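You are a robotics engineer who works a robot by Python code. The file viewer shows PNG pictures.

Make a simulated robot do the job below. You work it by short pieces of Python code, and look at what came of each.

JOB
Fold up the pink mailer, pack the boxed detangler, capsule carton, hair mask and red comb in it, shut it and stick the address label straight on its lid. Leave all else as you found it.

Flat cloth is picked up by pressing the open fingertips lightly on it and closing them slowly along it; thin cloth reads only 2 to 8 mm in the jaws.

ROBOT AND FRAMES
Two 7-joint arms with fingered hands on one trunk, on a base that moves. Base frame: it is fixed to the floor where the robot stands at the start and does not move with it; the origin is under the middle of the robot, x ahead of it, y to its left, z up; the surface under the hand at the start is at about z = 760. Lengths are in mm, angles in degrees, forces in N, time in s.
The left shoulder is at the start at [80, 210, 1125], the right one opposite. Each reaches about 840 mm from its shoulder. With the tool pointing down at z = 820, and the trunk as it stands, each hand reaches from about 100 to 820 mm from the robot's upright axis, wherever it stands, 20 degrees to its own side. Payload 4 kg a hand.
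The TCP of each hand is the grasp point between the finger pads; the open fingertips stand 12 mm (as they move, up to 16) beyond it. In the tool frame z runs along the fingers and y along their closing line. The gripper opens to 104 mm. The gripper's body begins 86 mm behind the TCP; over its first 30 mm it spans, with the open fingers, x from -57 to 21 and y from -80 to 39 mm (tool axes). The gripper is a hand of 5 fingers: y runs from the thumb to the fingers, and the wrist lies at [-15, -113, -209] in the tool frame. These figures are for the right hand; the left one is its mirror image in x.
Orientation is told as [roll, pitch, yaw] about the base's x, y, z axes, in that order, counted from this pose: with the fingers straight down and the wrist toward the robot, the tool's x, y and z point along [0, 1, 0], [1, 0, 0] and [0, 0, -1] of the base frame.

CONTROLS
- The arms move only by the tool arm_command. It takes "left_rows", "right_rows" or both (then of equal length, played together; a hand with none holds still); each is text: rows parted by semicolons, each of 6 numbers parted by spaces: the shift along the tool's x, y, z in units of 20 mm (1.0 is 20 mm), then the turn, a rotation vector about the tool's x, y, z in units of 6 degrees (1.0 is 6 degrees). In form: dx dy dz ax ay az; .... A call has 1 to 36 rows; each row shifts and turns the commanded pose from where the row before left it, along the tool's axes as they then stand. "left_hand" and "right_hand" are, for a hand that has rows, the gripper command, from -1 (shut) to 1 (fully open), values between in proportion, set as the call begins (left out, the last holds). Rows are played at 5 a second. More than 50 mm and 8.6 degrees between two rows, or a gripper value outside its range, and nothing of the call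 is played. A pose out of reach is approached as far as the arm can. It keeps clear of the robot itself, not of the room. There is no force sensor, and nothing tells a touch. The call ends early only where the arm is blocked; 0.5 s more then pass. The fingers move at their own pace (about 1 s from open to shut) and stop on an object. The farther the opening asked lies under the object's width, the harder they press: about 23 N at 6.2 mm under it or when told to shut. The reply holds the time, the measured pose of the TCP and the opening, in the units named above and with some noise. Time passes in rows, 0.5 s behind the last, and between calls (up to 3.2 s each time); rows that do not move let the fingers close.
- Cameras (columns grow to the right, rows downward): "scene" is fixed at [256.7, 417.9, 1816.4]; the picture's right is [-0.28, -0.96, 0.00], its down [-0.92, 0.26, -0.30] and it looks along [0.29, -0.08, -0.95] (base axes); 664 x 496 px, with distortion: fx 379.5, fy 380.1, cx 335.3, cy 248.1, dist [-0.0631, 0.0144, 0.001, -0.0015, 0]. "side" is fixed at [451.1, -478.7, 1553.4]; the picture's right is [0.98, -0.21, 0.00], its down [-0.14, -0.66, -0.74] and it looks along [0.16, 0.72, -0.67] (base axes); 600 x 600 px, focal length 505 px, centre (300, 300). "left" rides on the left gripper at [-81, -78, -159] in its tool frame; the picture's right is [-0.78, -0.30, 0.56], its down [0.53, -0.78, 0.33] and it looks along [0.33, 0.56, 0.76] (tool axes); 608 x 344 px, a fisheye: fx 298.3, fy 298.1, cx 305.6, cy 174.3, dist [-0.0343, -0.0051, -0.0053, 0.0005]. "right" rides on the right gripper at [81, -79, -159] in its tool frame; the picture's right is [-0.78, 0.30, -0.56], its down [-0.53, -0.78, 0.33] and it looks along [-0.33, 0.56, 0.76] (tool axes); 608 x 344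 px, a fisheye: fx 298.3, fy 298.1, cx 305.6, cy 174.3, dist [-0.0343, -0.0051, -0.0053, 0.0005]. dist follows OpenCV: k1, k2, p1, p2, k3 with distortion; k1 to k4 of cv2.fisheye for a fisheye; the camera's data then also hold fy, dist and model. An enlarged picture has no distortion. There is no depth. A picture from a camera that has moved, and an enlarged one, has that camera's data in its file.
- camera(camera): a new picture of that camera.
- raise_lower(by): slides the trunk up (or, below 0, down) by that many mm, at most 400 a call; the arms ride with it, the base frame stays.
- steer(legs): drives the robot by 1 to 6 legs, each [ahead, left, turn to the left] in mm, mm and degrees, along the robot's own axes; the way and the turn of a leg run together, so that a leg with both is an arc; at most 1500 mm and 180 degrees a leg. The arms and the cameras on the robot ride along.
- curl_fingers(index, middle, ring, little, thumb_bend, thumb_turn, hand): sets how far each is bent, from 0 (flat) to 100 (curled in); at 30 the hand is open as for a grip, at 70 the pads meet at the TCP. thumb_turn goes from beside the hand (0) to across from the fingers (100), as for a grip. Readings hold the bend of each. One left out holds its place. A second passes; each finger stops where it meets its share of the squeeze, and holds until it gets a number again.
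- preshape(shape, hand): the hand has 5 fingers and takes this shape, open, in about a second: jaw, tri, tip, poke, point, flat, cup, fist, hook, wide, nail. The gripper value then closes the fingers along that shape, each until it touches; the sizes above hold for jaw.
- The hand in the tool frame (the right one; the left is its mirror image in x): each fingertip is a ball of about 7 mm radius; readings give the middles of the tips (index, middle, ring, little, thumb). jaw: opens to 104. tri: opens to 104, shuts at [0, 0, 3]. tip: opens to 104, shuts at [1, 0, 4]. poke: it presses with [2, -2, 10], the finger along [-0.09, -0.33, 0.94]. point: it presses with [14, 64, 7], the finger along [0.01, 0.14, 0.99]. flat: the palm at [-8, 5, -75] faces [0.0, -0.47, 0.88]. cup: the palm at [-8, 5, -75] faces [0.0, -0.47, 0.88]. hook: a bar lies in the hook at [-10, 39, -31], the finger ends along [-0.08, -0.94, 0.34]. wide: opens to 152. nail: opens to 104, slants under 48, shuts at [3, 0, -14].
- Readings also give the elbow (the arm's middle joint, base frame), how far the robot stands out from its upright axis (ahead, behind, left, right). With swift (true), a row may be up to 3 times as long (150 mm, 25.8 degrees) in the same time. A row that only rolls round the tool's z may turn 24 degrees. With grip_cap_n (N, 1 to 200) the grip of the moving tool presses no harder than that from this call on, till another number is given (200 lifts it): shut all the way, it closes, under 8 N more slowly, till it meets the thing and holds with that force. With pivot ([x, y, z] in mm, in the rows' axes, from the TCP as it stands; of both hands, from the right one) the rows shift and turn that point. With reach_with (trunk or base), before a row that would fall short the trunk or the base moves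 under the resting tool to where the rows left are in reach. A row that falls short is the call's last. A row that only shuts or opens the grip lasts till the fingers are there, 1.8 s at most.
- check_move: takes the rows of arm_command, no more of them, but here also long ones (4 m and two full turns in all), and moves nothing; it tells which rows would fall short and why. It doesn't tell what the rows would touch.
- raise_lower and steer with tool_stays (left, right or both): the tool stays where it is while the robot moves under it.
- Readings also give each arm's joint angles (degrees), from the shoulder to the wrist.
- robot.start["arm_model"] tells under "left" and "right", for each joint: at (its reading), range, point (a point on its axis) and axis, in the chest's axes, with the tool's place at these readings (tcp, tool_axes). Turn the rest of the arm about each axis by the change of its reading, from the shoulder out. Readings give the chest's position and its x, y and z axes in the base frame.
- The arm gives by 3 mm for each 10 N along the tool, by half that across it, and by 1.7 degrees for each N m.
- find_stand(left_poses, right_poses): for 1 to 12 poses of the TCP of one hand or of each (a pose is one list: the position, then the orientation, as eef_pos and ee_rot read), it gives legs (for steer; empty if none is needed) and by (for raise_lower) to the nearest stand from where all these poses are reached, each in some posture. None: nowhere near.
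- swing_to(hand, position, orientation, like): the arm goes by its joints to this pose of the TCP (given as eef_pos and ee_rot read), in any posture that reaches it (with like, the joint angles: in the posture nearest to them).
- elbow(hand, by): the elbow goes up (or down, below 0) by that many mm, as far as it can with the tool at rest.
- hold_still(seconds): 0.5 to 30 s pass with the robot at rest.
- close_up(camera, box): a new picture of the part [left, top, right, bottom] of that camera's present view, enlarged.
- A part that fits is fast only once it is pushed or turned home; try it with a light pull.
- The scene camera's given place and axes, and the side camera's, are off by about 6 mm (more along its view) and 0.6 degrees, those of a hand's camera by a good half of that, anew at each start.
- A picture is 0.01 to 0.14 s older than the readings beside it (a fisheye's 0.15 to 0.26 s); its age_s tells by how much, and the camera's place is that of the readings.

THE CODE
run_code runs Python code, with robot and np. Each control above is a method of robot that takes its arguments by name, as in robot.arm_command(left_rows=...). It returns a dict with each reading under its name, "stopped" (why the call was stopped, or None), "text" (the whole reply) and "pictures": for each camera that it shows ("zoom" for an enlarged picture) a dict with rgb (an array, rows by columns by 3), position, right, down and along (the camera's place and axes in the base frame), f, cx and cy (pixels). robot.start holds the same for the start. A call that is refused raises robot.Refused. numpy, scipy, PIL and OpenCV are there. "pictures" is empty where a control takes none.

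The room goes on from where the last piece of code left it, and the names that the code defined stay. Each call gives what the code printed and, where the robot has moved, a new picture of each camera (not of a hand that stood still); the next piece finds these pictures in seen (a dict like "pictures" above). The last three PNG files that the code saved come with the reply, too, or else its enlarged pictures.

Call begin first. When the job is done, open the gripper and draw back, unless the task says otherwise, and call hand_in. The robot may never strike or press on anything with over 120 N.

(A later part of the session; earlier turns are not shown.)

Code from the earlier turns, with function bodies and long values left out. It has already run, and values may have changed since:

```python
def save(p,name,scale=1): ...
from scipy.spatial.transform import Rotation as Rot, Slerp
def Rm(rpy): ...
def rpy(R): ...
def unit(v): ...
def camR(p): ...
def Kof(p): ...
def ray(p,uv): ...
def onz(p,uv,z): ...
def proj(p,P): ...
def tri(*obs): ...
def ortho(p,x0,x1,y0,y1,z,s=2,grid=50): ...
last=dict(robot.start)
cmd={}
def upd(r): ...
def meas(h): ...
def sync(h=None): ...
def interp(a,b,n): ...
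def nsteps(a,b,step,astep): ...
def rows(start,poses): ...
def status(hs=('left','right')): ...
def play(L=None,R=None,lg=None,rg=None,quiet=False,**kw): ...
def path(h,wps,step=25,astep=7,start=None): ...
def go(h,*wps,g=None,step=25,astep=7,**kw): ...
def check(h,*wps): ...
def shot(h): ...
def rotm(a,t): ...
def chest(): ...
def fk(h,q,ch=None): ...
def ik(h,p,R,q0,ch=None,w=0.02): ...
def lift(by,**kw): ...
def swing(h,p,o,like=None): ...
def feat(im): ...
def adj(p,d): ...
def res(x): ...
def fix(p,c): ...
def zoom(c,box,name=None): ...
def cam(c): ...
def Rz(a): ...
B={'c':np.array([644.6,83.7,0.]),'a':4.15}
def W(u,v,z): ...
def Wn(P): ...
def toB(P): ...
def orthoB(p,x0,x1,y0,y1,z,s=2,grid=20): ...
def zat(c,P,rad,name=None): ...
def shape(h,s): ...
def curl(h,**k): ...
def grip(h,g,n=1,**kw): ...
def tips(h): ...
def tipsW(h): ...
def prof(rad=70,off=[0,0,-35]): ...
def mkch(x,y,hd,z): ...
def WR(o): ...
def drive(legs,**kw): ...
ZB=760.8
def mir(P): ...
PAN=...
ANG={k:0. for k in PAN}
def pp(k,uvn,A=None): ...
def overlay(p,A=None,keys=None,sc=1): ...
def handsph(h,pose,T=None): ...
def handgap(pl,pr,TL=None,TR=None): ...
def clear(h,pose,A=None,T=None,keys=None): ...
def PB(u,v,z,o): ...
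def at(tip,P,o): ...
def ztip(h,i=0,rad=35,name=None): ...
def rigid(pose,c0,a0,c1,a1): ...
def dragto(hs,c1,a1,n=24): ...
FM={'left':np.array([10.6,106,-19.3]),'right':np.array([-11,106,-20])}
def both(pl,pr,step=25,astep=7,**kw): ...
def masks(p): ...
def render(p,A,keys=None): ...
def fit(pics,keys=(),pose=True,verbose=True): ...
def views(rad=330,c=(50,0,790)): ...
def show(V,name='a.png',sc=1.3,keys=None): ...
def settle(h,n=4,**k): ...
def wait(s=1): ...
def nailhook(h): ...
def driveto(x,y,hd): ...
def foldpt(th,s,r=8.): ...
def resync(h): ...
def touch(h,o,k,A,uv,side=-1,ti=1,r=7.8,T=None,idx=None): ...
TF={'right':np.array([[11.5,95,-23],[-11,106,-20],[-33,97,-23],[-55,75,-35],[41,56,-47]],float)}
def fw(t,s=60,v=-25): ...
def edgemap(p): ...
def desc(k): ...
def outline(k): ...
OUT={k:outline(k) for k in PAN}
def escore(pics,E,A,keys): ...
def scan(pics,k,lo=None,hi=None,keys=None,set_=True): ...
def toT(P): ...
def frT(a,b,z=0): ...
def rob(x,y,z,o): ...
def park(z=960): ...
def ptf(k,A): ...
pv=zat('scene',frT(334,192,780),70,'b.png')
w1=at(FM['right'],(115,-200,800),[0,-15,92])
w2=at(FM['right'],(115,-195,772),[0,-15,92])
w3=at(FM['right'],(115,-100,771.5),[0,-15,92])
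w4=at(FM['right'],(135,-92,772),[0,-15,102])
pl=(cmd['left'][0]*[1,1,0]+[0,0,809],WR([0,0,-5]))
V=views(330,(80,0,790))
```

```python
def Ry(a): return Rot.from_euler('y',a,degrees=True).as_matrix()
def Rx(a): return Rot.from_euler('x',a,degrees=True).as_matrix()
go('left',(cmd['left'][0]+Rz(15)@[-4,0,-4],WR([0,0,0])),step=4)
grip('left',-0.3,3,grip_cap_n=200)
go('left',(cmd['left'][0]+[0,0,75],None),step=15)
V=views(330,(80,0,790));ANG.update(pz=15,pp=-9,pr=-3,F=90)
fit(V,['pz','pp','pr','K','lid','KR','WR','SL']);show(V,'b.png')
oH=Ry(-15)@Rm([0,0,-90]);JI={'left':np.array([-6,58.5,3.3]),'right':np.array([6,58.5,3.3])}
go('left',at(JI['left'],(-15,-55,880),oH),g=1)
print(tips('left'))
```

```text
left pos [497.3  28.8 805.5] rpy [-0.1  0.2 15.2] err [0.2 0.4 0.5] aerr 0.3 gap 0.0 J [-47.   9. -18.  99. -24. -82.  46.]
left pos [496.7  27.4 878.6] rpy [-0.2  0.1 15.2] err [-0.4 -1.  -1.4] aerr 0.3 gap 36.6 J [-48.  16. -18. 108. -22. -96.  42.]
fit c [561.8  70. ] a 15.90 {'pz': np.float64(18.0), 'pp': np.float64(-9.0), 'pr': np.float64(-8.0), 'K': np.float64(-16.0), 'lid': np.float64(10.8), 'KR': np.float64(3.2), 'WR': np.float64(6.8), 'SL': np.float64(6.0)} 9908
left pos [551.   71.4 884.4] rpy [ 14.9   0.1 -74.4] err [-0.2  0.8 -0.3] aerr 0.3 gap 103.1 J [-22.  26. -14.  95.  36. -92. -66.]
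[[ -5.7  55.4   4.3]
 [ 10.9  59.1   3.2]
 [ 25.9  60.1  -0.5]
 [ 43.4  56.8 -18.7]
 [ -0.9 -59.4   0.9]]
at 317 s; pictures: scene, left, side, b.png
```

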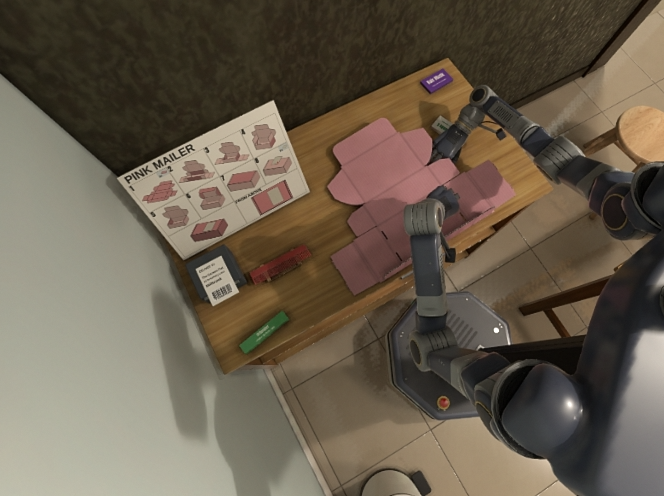

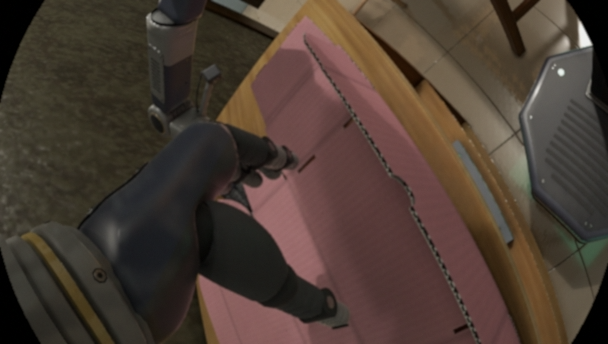

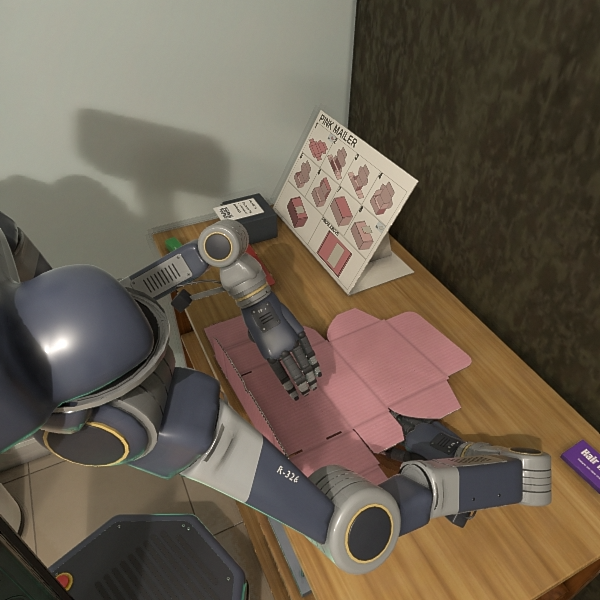

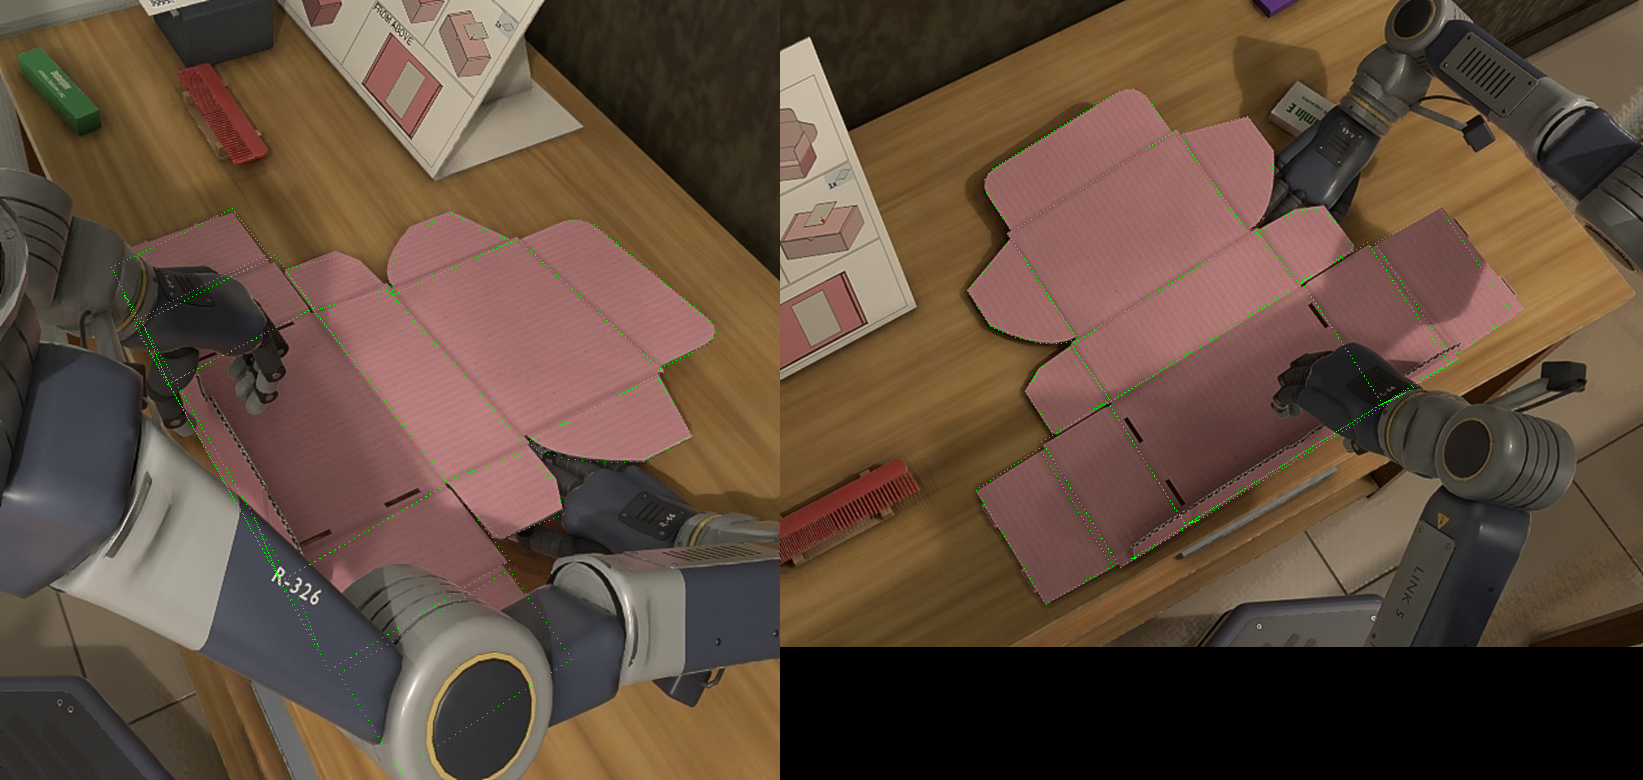

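```python
go('left',at(JI['left'],(-12,-58,815),oH),step=15);go('left',at(JI['left'],(-12,-58,764.5),oH),step=5)
print(toB(tipsW('left')))
V=views(330,(80,0,790));ANG.update(pz=0,pp=0,pr=0,K=18,lid=0,KR=15,WR=5,SL=0,F=93)
fit(V,['K','lid','KR','WR','T']);scan(V,'F');show(V,'b.png');print(toB(tipsW('right')))
```

```text
left pos [555.2  67.1 821.5] rpy [ 14.9   0.1 -74.2] err [ 0.3 -1.4  1.8] aerr 0.2 gap 103.1 J [-22.  21. -15.  88.  35. -82. -72.]
left pos [555.2  67.9 776.2] rpy [ 15.5  -0.9 -74. ] err [ 0.3 -0.6  7. ] aerr 1.0 gap 100.8 J [-22.  17. -15.  83.  36. -74. -78.]
[[-11.2 -59.2 773.4]
 [  6.2 -57.6 776.3]
 [ 18.  -60.1 784.5]
 [ 30.  -56.4 806.7]
 [ -7.2  59.2 773.6]]
fit c [564.5  72. ] a 15.90 {'K': np.float64(18.2), 'lid': np.float64(9.5), 'KR': np.float64(31.8), 'WR': np.float64(9.0), 'T': np.float64(-7.8)} 12082
F [(86.5, 0.7), (108.5, 0.44), (74.5, 0.42)]
[[ 106.7 -105.7  769.8]
 [ 125.7  -87.6  769.4]
 [ 148.3  -91.2  772.1]
 [ 177.  -110.2  779.7]
 [  89.7 -153.7  783.9]]
at 321 s; pictures: scene, right, left, side, b.png
```

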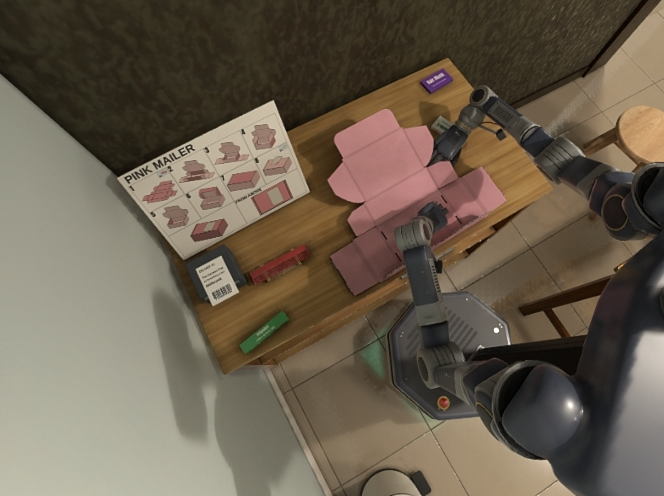

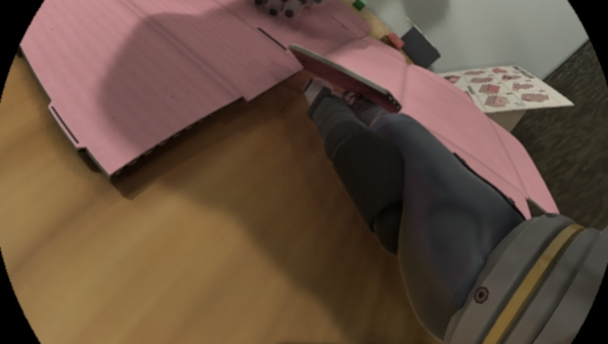

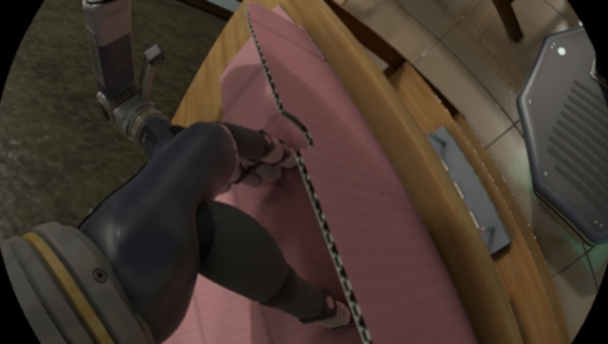

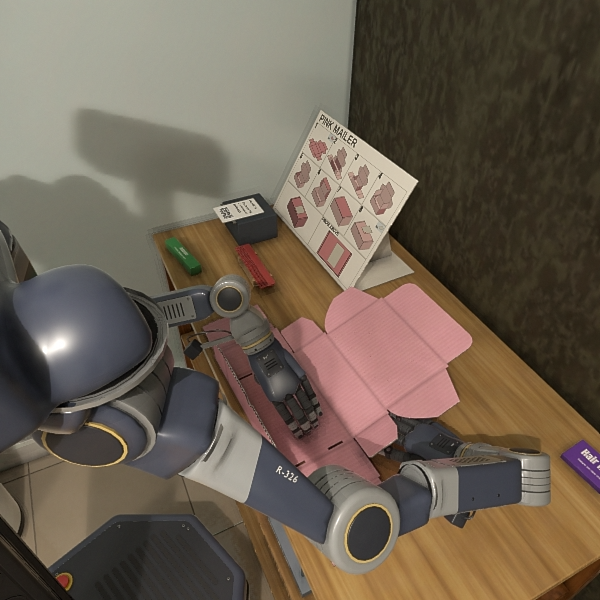

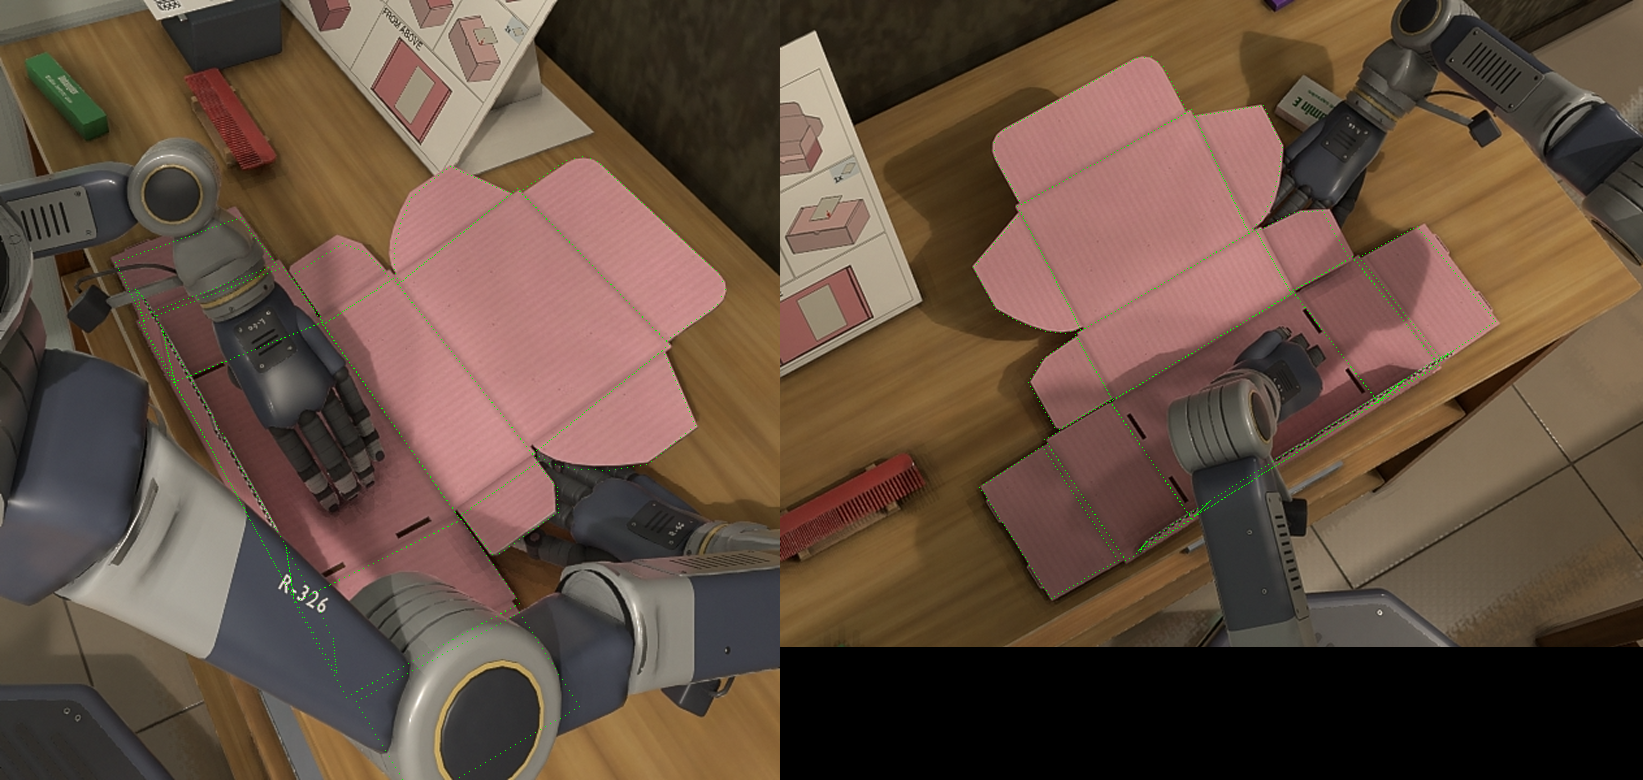

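```python
def kw_(t,o,s=62,v=-88): return touch('right',o,'K',dict(ANG,K=t,lid=0),(72.5+s,v),T=TF['right'],idx=[0,1,2,3])
def ikp(h,poses,q=None):
    q=np.array(last[h+'_joint angles']) if q is None else q
    for p,R in poses:
        q,e=ik(h,p,R,q);print('  ',q.round(),round(e,1))
seq=[(30,[0,-15,104]),(45,[0,-13,110]),(60,[0,-10,116]),(75,[0,-5,122]),(90,[0,0,128]),(102,[0,3,130]),(112,[0,5,132])]
for t,o in seq:
    A=dict(ANG,K=t,lid=0,KR=0,WR=0,T=0);w=kw_(t,o);print(t,clear('right',w,A,T=TF['right']),clear('left',cmd['left'],A),round(handgap(cmd['left'],w,TR=TF['right'])))
ikp('right',[kw_(t,o) for t,o in seq]);check('right',*[kw_(t,o) for t,o in seq])
```

```text
30 {'table': 8.7, 'K': (-6.1, 32), 'lid': (5.7, 40), 'KR': (-6.4, 31), 'WR': (-7.3, 19)} {'table': -2.4, 'base': (-4.0, 33)} 87
45 {'table': 22.3, 'K': (-4.1, 32), 'lid': (10.2, 40), 'KR': (-7.4, 31), 'WR': (1.4, 14)} {'table': -2.4, 'base': (-4.0, 33)} 84
60 {'table': 35.7, 'K': (-1.6, 32), 'lid': (9.4, 32), 'KR': (-2.7, 31), 'WR': (-5.0, 28)} {'table': -2.4, 'base': (-4.0, 33)} 79
75 {'table': 47.2, 'K': (-1.0, 33), 'lid': (7.1, 32), 'KR': (-0.8, 69), 'WR': (2.9, 31)} {'table': -2.4, 'base': (-4.0, 33)} 71
90 {'table': 54.8, 'K': (-1.0, 33), 'lid': (6.9, 33), 'KR': (-0.6, 33), 'WR': (5.3, 32)} {'table': -2.4, 'base': (-4.0, 33)} 58
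102 {'table': 57.0, 'K': (-1.0, 33), 'lid': (5.0, 33), 'KR': (-0.7, 33), 'WR': (5.9, 32)} {'table': -2.4, 'base': (-4.0, 33)} 45
112 {'table': 56.0, 'K': (-1.0, 33), 'lid': (4.0, 33), 'KR': (-0.7, 33), 'WR': (5.0, 33)} {'table': -2.4, 'base': (-4.0, 33), 'lid': (-7.5, 2), 'T': (-8.6, 3), 'WL': (-4.7, 2)} 33
   [  43.   52.  -47.   20.   84.  -93. -123.] 0.0
   [  40.   56.  -48.   18.   84.  -96. -125.] 0.0
   [  40.   57.  -50.   22.   82.  -99. -124.] 0.0
   [  42.   57.  -53.   32.   79. -101. -121.] 0.0
   [  44.   56.  -56.   43.   76. -103. -118.] 0.0
   [  47.   54.  -57.   51.   73. -104. -115.] 0.0
   [  48.   53.  -59.   57.   72. -105. -113.] 0.0
every row is in reach
right fingertips at the last pose, as now bent (base frame): [[647.0, -21.0, 827.0], [650.0, 5.0, 823.0], [668.0, 18.0, 829.0], [698.0, 27.0, 844.0], [663.0, -63.0, 856.0]]
at 321 s; pictures: scene, side
```

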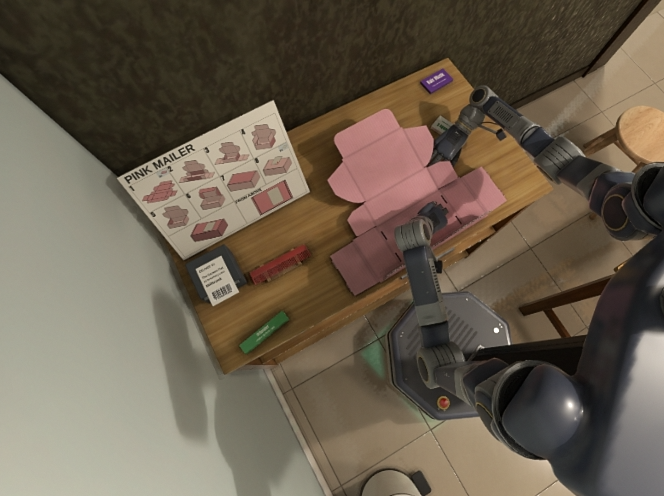

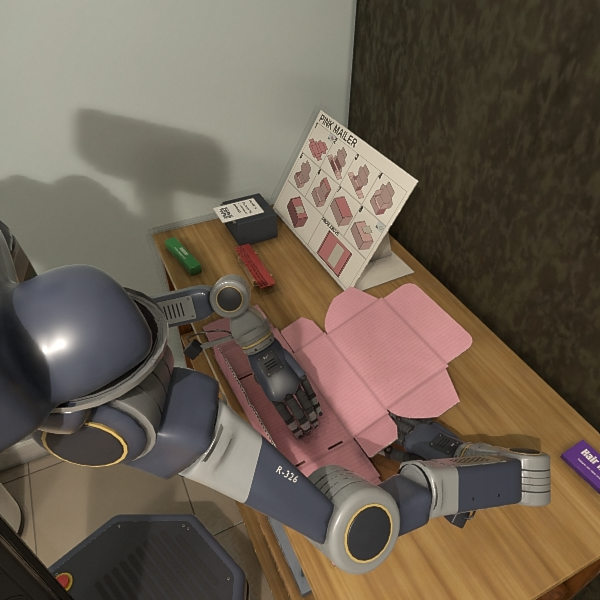

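```python
go('left',(cmd['left'][0]-[0,0,1.5],None))
seq=[(30,[0,-15,104],-88),(45,[0,-13,110],-82),(60,[0,-10,115],-74),(75,[0,-5,121],-68),(90,[0,0,127],-66)]
go('right',*[kw_(t,o,v=v) for t,o,v in seq],step=5,astep=3);status(['left'])
V=views(300,(30,0,860));ANG.update(K=90,lid=3,KR=10,WR=3,T=0)
fit(V,['K','lid','KR','WR','T']);scan(V,'K',keys=['K','KL']);scan(V,'lid');scan(V,'F');show(V,'b.png');print(toB(tipsW('right')))
```

```text
left pos [557.   68.2 775.8] rpy [ 15.5  -1.1 -74. ] err [ 2.1 -0.3  8.1] aerr 1.2 gap 95.3 J [-21.  17. -15.  82.  37. -74. -78.]
right pos [749.2 -37.6 803. ] rpy [ -0.1   0.2 142.4] err [0.5 1.5 0.2] aerr 0.5 gap 96.1 J [  43.   55.  -57.   46.   77. -101. -114.]
left pos [553.8  65.7 773.4] rpy [ 14.9  -1.1 -74.6] err [-1.1 -2.8  5.7] aerr 1.2 gap 99.2 J [-22.  18. -15.  82.  37. -74. -78.]
fit c [557.5  73.2] a 15.65 {'K': np.float64(90.0), 'lid': np.float64(-12.5), 'KR': np.float64(5.8), 'WR': np.float64(2.0), 'T': np.float64(11.2)} 9375
K [(112.5, 0.73), (108.0, 0.65), (83.5, 0.62)]
lid [(-0.5, 0.64), (-12.5, 0.53), (-6.5, 0.38)]
F [(92.5, 0.57), (82.5, 0.44), (114.5, 0.42)]
[[  87.2  -87.5  828.4]
 [ 100.3  -66.8  821.8]
 [ 122.3  -61.4  826.8]
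 [ 154.   -65.2  840.3]
 [  88.8 -136.7  849.8]]
at 327 s; pictures: scene, right, left, side, b.png
```

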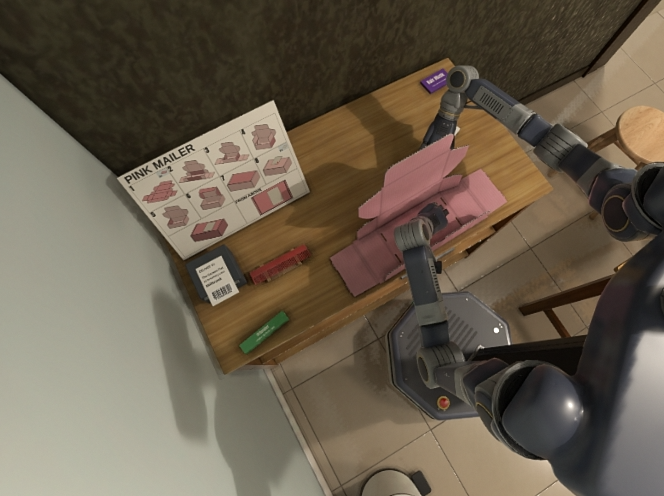

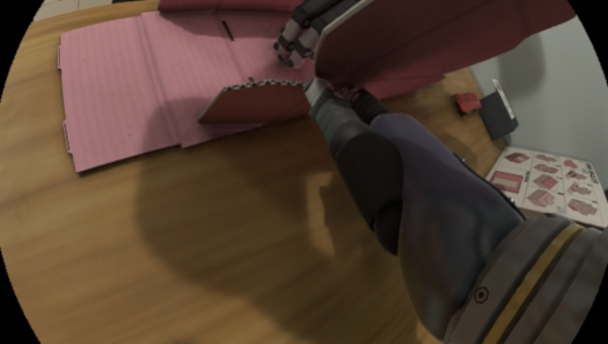

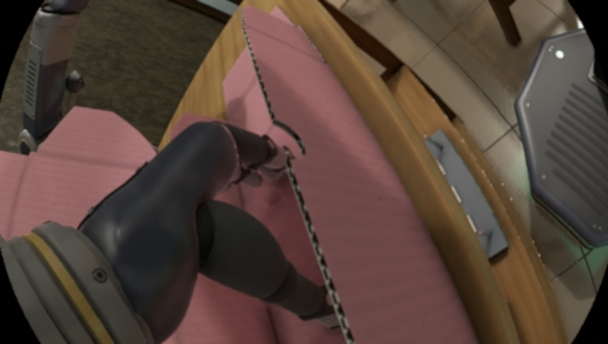

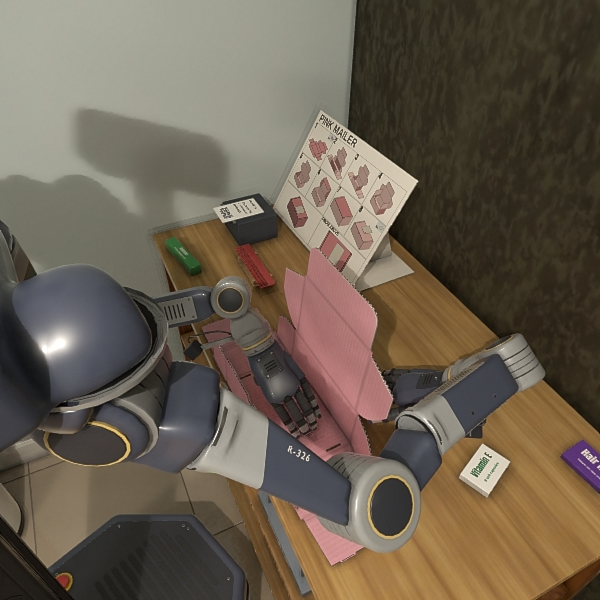

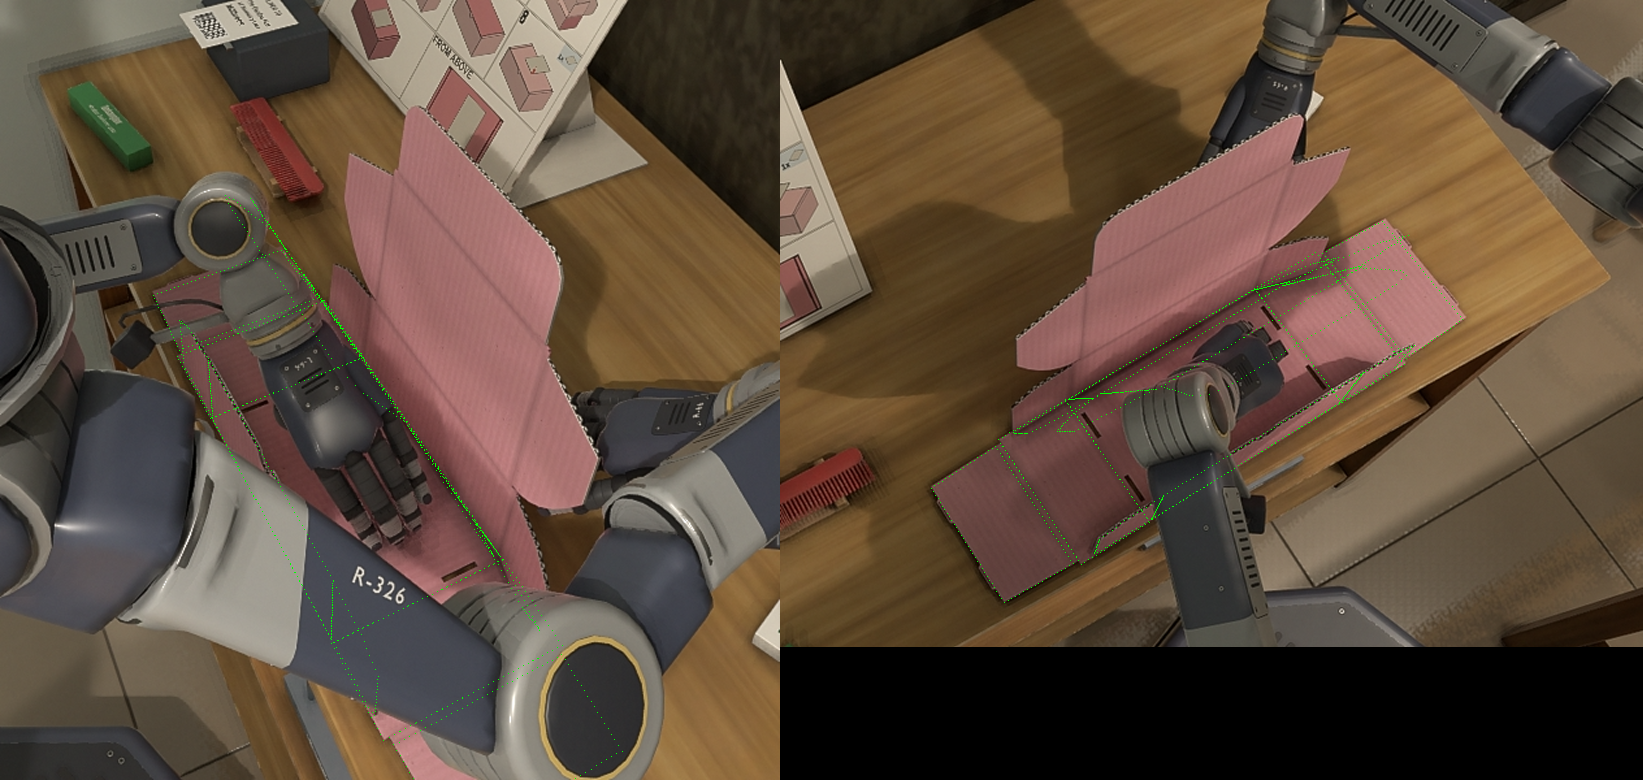

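```python
def refine(pics,keys,pose=False,w=1.0):
    # joint local optimisation of silhouette + edge score
    M=[masks(p) for p in pics];E=[edgemap(p) for p in pics];c0=B['c'].copy();a0=B['a'];A=dict(ANG);n0=3 if pose else 0
    ek=sorted({d for k in keys if k in PAN for d in desc(k)}) if not pose else list(PAN)
    npt=sum(len(OUT[k]) for k in ek)
    def setx(x):
        if pose:B['c']=c0+[x[0],x[1],0];B['a']=a0+x[2]/4
        for i,k in enumerate(keys):A[k]=ANG[k]+x[n0+i]
    def f(x):
        setx(x);e=0
        for p,(pk,wd) in zip(pics,M):
            m=render(p,A);e+=(pk&~m).sum()+(wd&m).sum()
        return e-w*8*npt*escore(pics,E,A,ek)
    n=n0+len(keys);x=np.zeros(n);best=f(x)
    for st in(6,3,1.5,.7,.35):
        imp=True
        while imp:
            imp=False
            for i in range(n):
                for dd in ([(i,1)],[(i,-1)])+(([(i,1),(i+1,-1.4)],[(i,-1),(i+1,1.4)]) if i+1<n else ()):
                    y=x.copy()
                    for j,sg in dd:y[j]+=sg*st
                    e=f(y)
                    if e<best:best=e;x=y;imp=True;break
    setx(x);ANG.update(A);print('c',B['c'][:2],'a %.2f'%B['a'],{k:round(float(ANG[k]),1) for k in keys})
ANG.update(K=83.5,lid=0,T=0,WR=0);refine(V,['K','lid','T','KR'],True);show(V,'a.png')
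for t,o in[(100,[0,3,129]),(110,[0,5,131])]:
    A=dict(ANG,K=t);w=kw_(t,o,v=-62);print(t,clear('right',w,A,T=TF['right']),clear('left',cmd['left'],A),toB(cmd['left'][0]))
```

```text
c [557.5  72.9] a 15.65 {'K': 85.3, 'lid': -2.6, 'T': 0.3, 'KR': 11.1}
100 {'table': 56.9, 'K': (-1.0, 33), 'lid': (4.0, 33), 'WR': (3.1, 69)} {'table': -6.2, 'base': (-7.8, 33)} [ -3.8  -3.5 767.7]
110 {'table': 56.5, 'K': (-1.0, 33), 'lid': (2.7, 33), 'WR': (8.8, 69)} {'table': -6.2, 'base': (-7.8, 33), 'K': (11.7, 55), 'lid': (1.0, 2), 'T': (0.8, 3), 'WL': (3.2, 2)} [ -3.8  -3.5 767.7]
at 327 s; pictures: a.png
```

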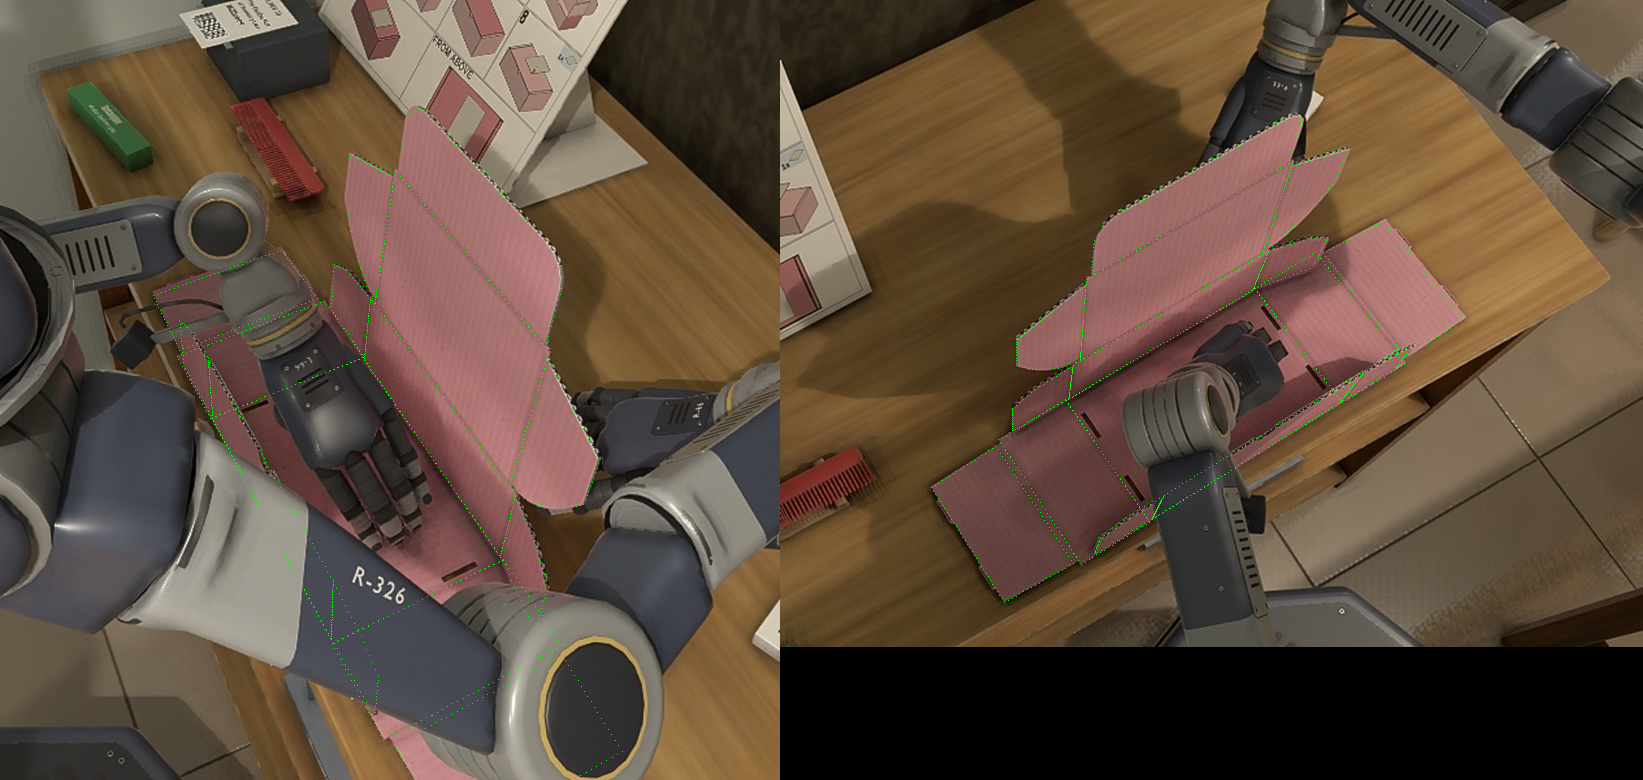

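```python
go('right',kw_(100,[0,3,129],v=-62),kw_(108,[0,5,131],v=-62),step=4,astep=3)
V=views(300,(30,0,860));ANG.update(K=108,lid=0);refine(V,['K','lid','T','KR'],True);show(V,'a.png')
wait(30);wait(30)
go('right',kw_(95,[0,3,129],v=-62),kw_(80,[0,0,125],v=-62),kw_(65,[0,-3,118],v=-62),step=5,astep=3);wait(2)
V=views(300,(30,0,860));ANG.update(K=88,lid=0);scan(V,'K',70,105,keys=desc('K'));refine(V,['K','lid','T','KR'],True);show(V,'b.png')
```

```text
right pos [723.6 -36.5 814.5] rpy [ -0.2   4.5 146. ] err [-0.4  0.   0.5] aerr 0.8 gap 0.0 J [  47.   52.  -59.   59.   73. -103. -108.]
c [556.7  73.6] a 15.65 {'K': 108.7, 'lid': -5.5, 'T': 3.5, 'KR': 2.0}
right pos [750.6 -38.7 781.7] rpy [  0.2  -3.1 133.7] err [-1.6 -1.2 -0.4] aerr 0.2 gap 96.5 J [  44.   52.  -54.   43.   77.  -98. -111.]
K [(83.5, 0.58), (101.5, 0.37), (95.0, 0.35)]
c [557.4  73. ] a 15.45 {'K': 85.5, 'lid': -1.3, 'T': -1.3, 'KR': 7.7}
at 394 s; pictures: scene, right, left, side, a.png, b.png
```

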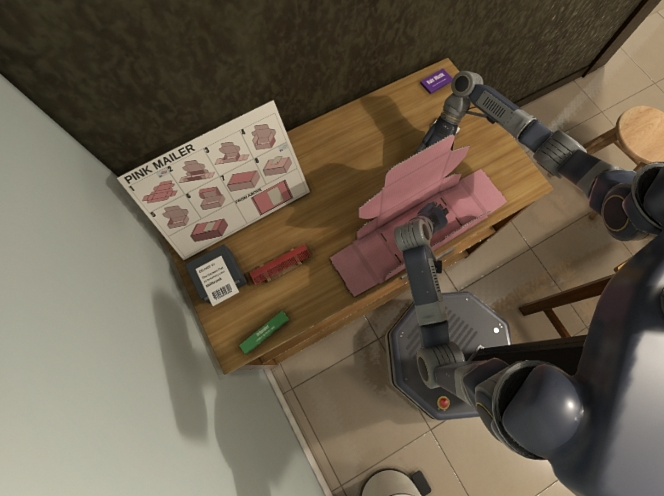

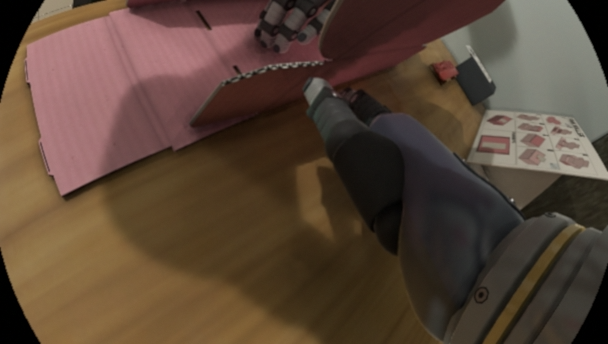

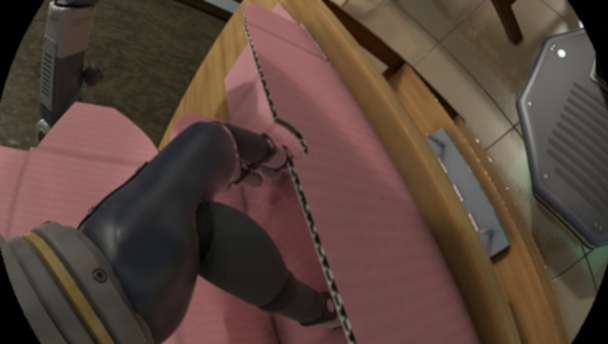

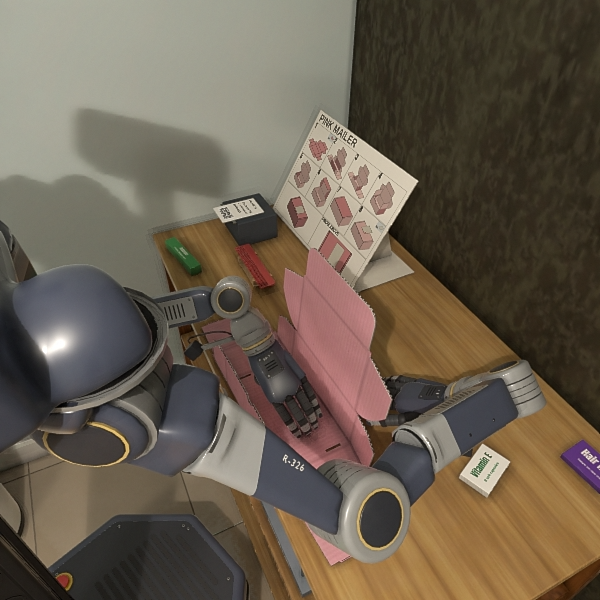

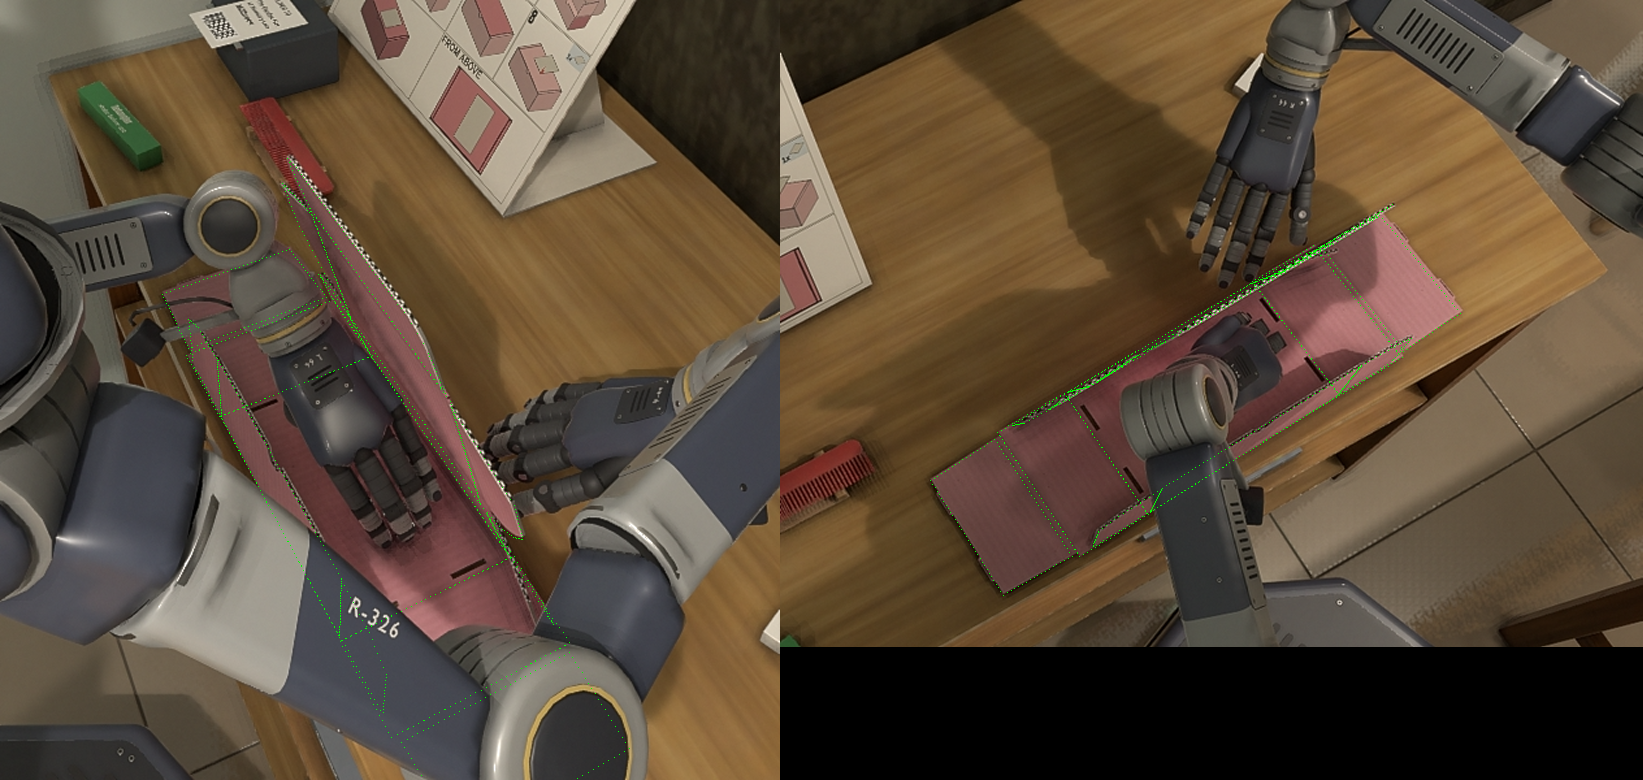

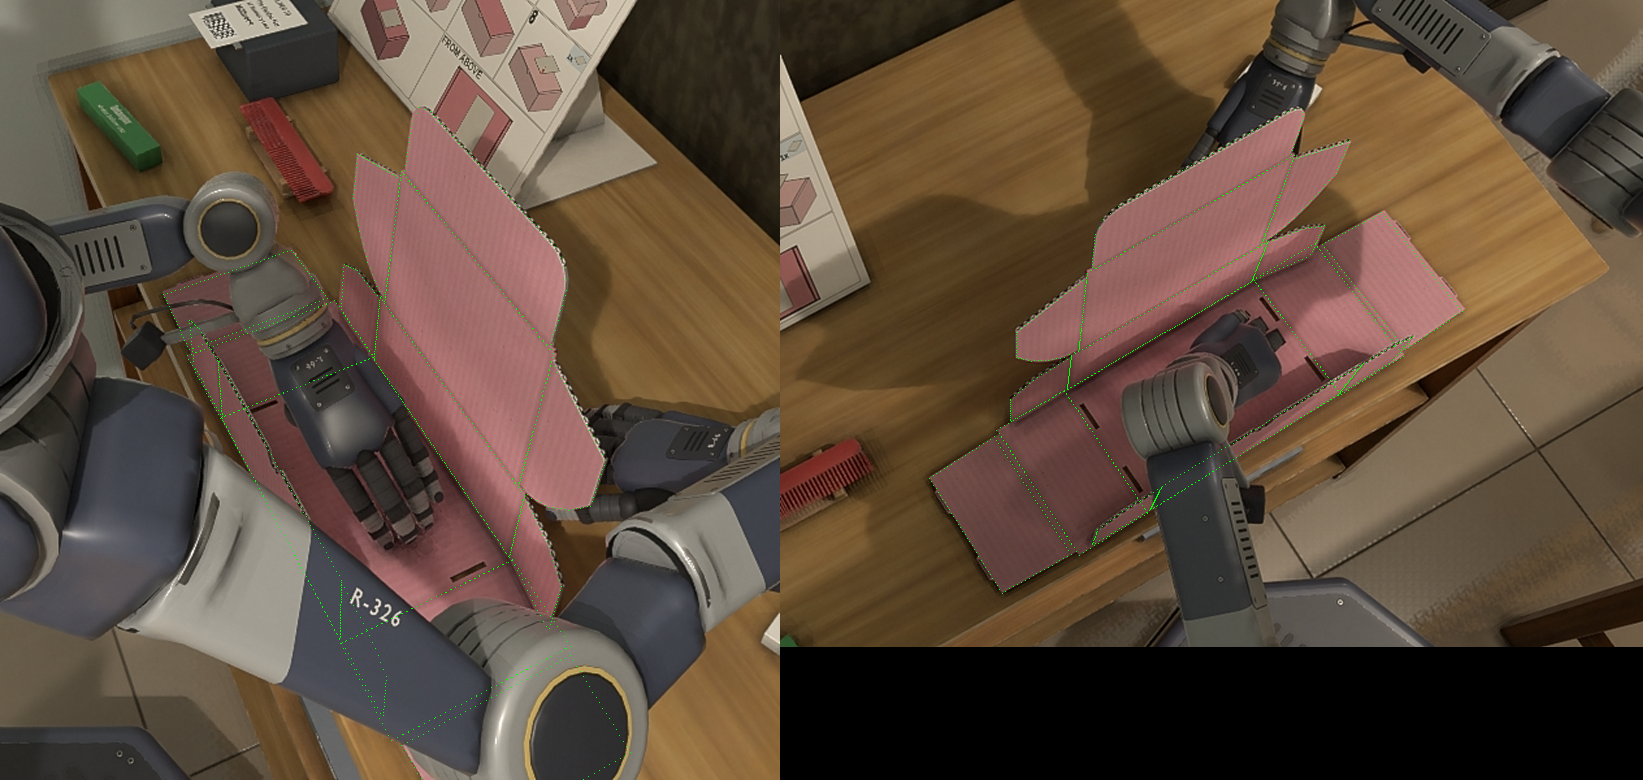

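```python
go('right',kw_(85,[0,0,125],v=-62),kw_(100,[0,3,129],v=-62),kw_(113,[0,5,132],v=-62),step=4,astep=3)
wait(30)
go('right',kw_(95,[0,3,129],v=-62),kw_(80,[0,0,125],v=-62),kw_(65,[0,-3,118],v=-62),step=5,astep=3);wait(2)
go('right',at(FM['right'],(150,-200,860),[0,-3,100]),at(FM['right'],(20,-290,900),[0,-3,60]),PB(-150,-330,900,[0,-3,40]))
V=views(300,(30,0,860));ANG.update(K=88,lid=-1);scan(V,'K',70,105,keys=desc('K'));refine(V,['F','FL','FR','K','lid','T','KR','KL','WR','WL'],True);show(V,'b.png')
```

```text
right pos [719.9 -37.1 814.9] rpy [  0.    4.7 146.6] err [1.5 0.1 1.8] aerr 0.9 gap 0.2 J [  48.   51.  -60.   61.   73. -103. -108.]
right pos [750.6 -39.1 784.4] rpy [  0.4  -3.2 133.5] err [-1.9 -0.3  2.3] aerr 0.5 gap 0.1 J [  44.   52.  -54.   42.   77.  -98. -111.]
right pos [ 636.  -289.3  870.4] rpy [ 0.  -2.9 79.5] err [135.2  -4.3 -29.6] aerr 24.1 gap 0.1 J [ 107.   30.  -46.   94.   67. -115.  -83.]
K [(87.5, 0.67), (97.0, 0.3), (93.5, 0.25)]
c [557.1  73. ] a 15.27 {'F': 92.8, 'FL': -1.9, 'FR': -1.1, 'K': 86.8, 'lid': -0.4, 'T': -1.2, 'KR': 7.0, 'KL': 1.5, 'WR': 0.3, 'WL': 2.0}
at 438 s; pictures: scene, right, side, b.png
```

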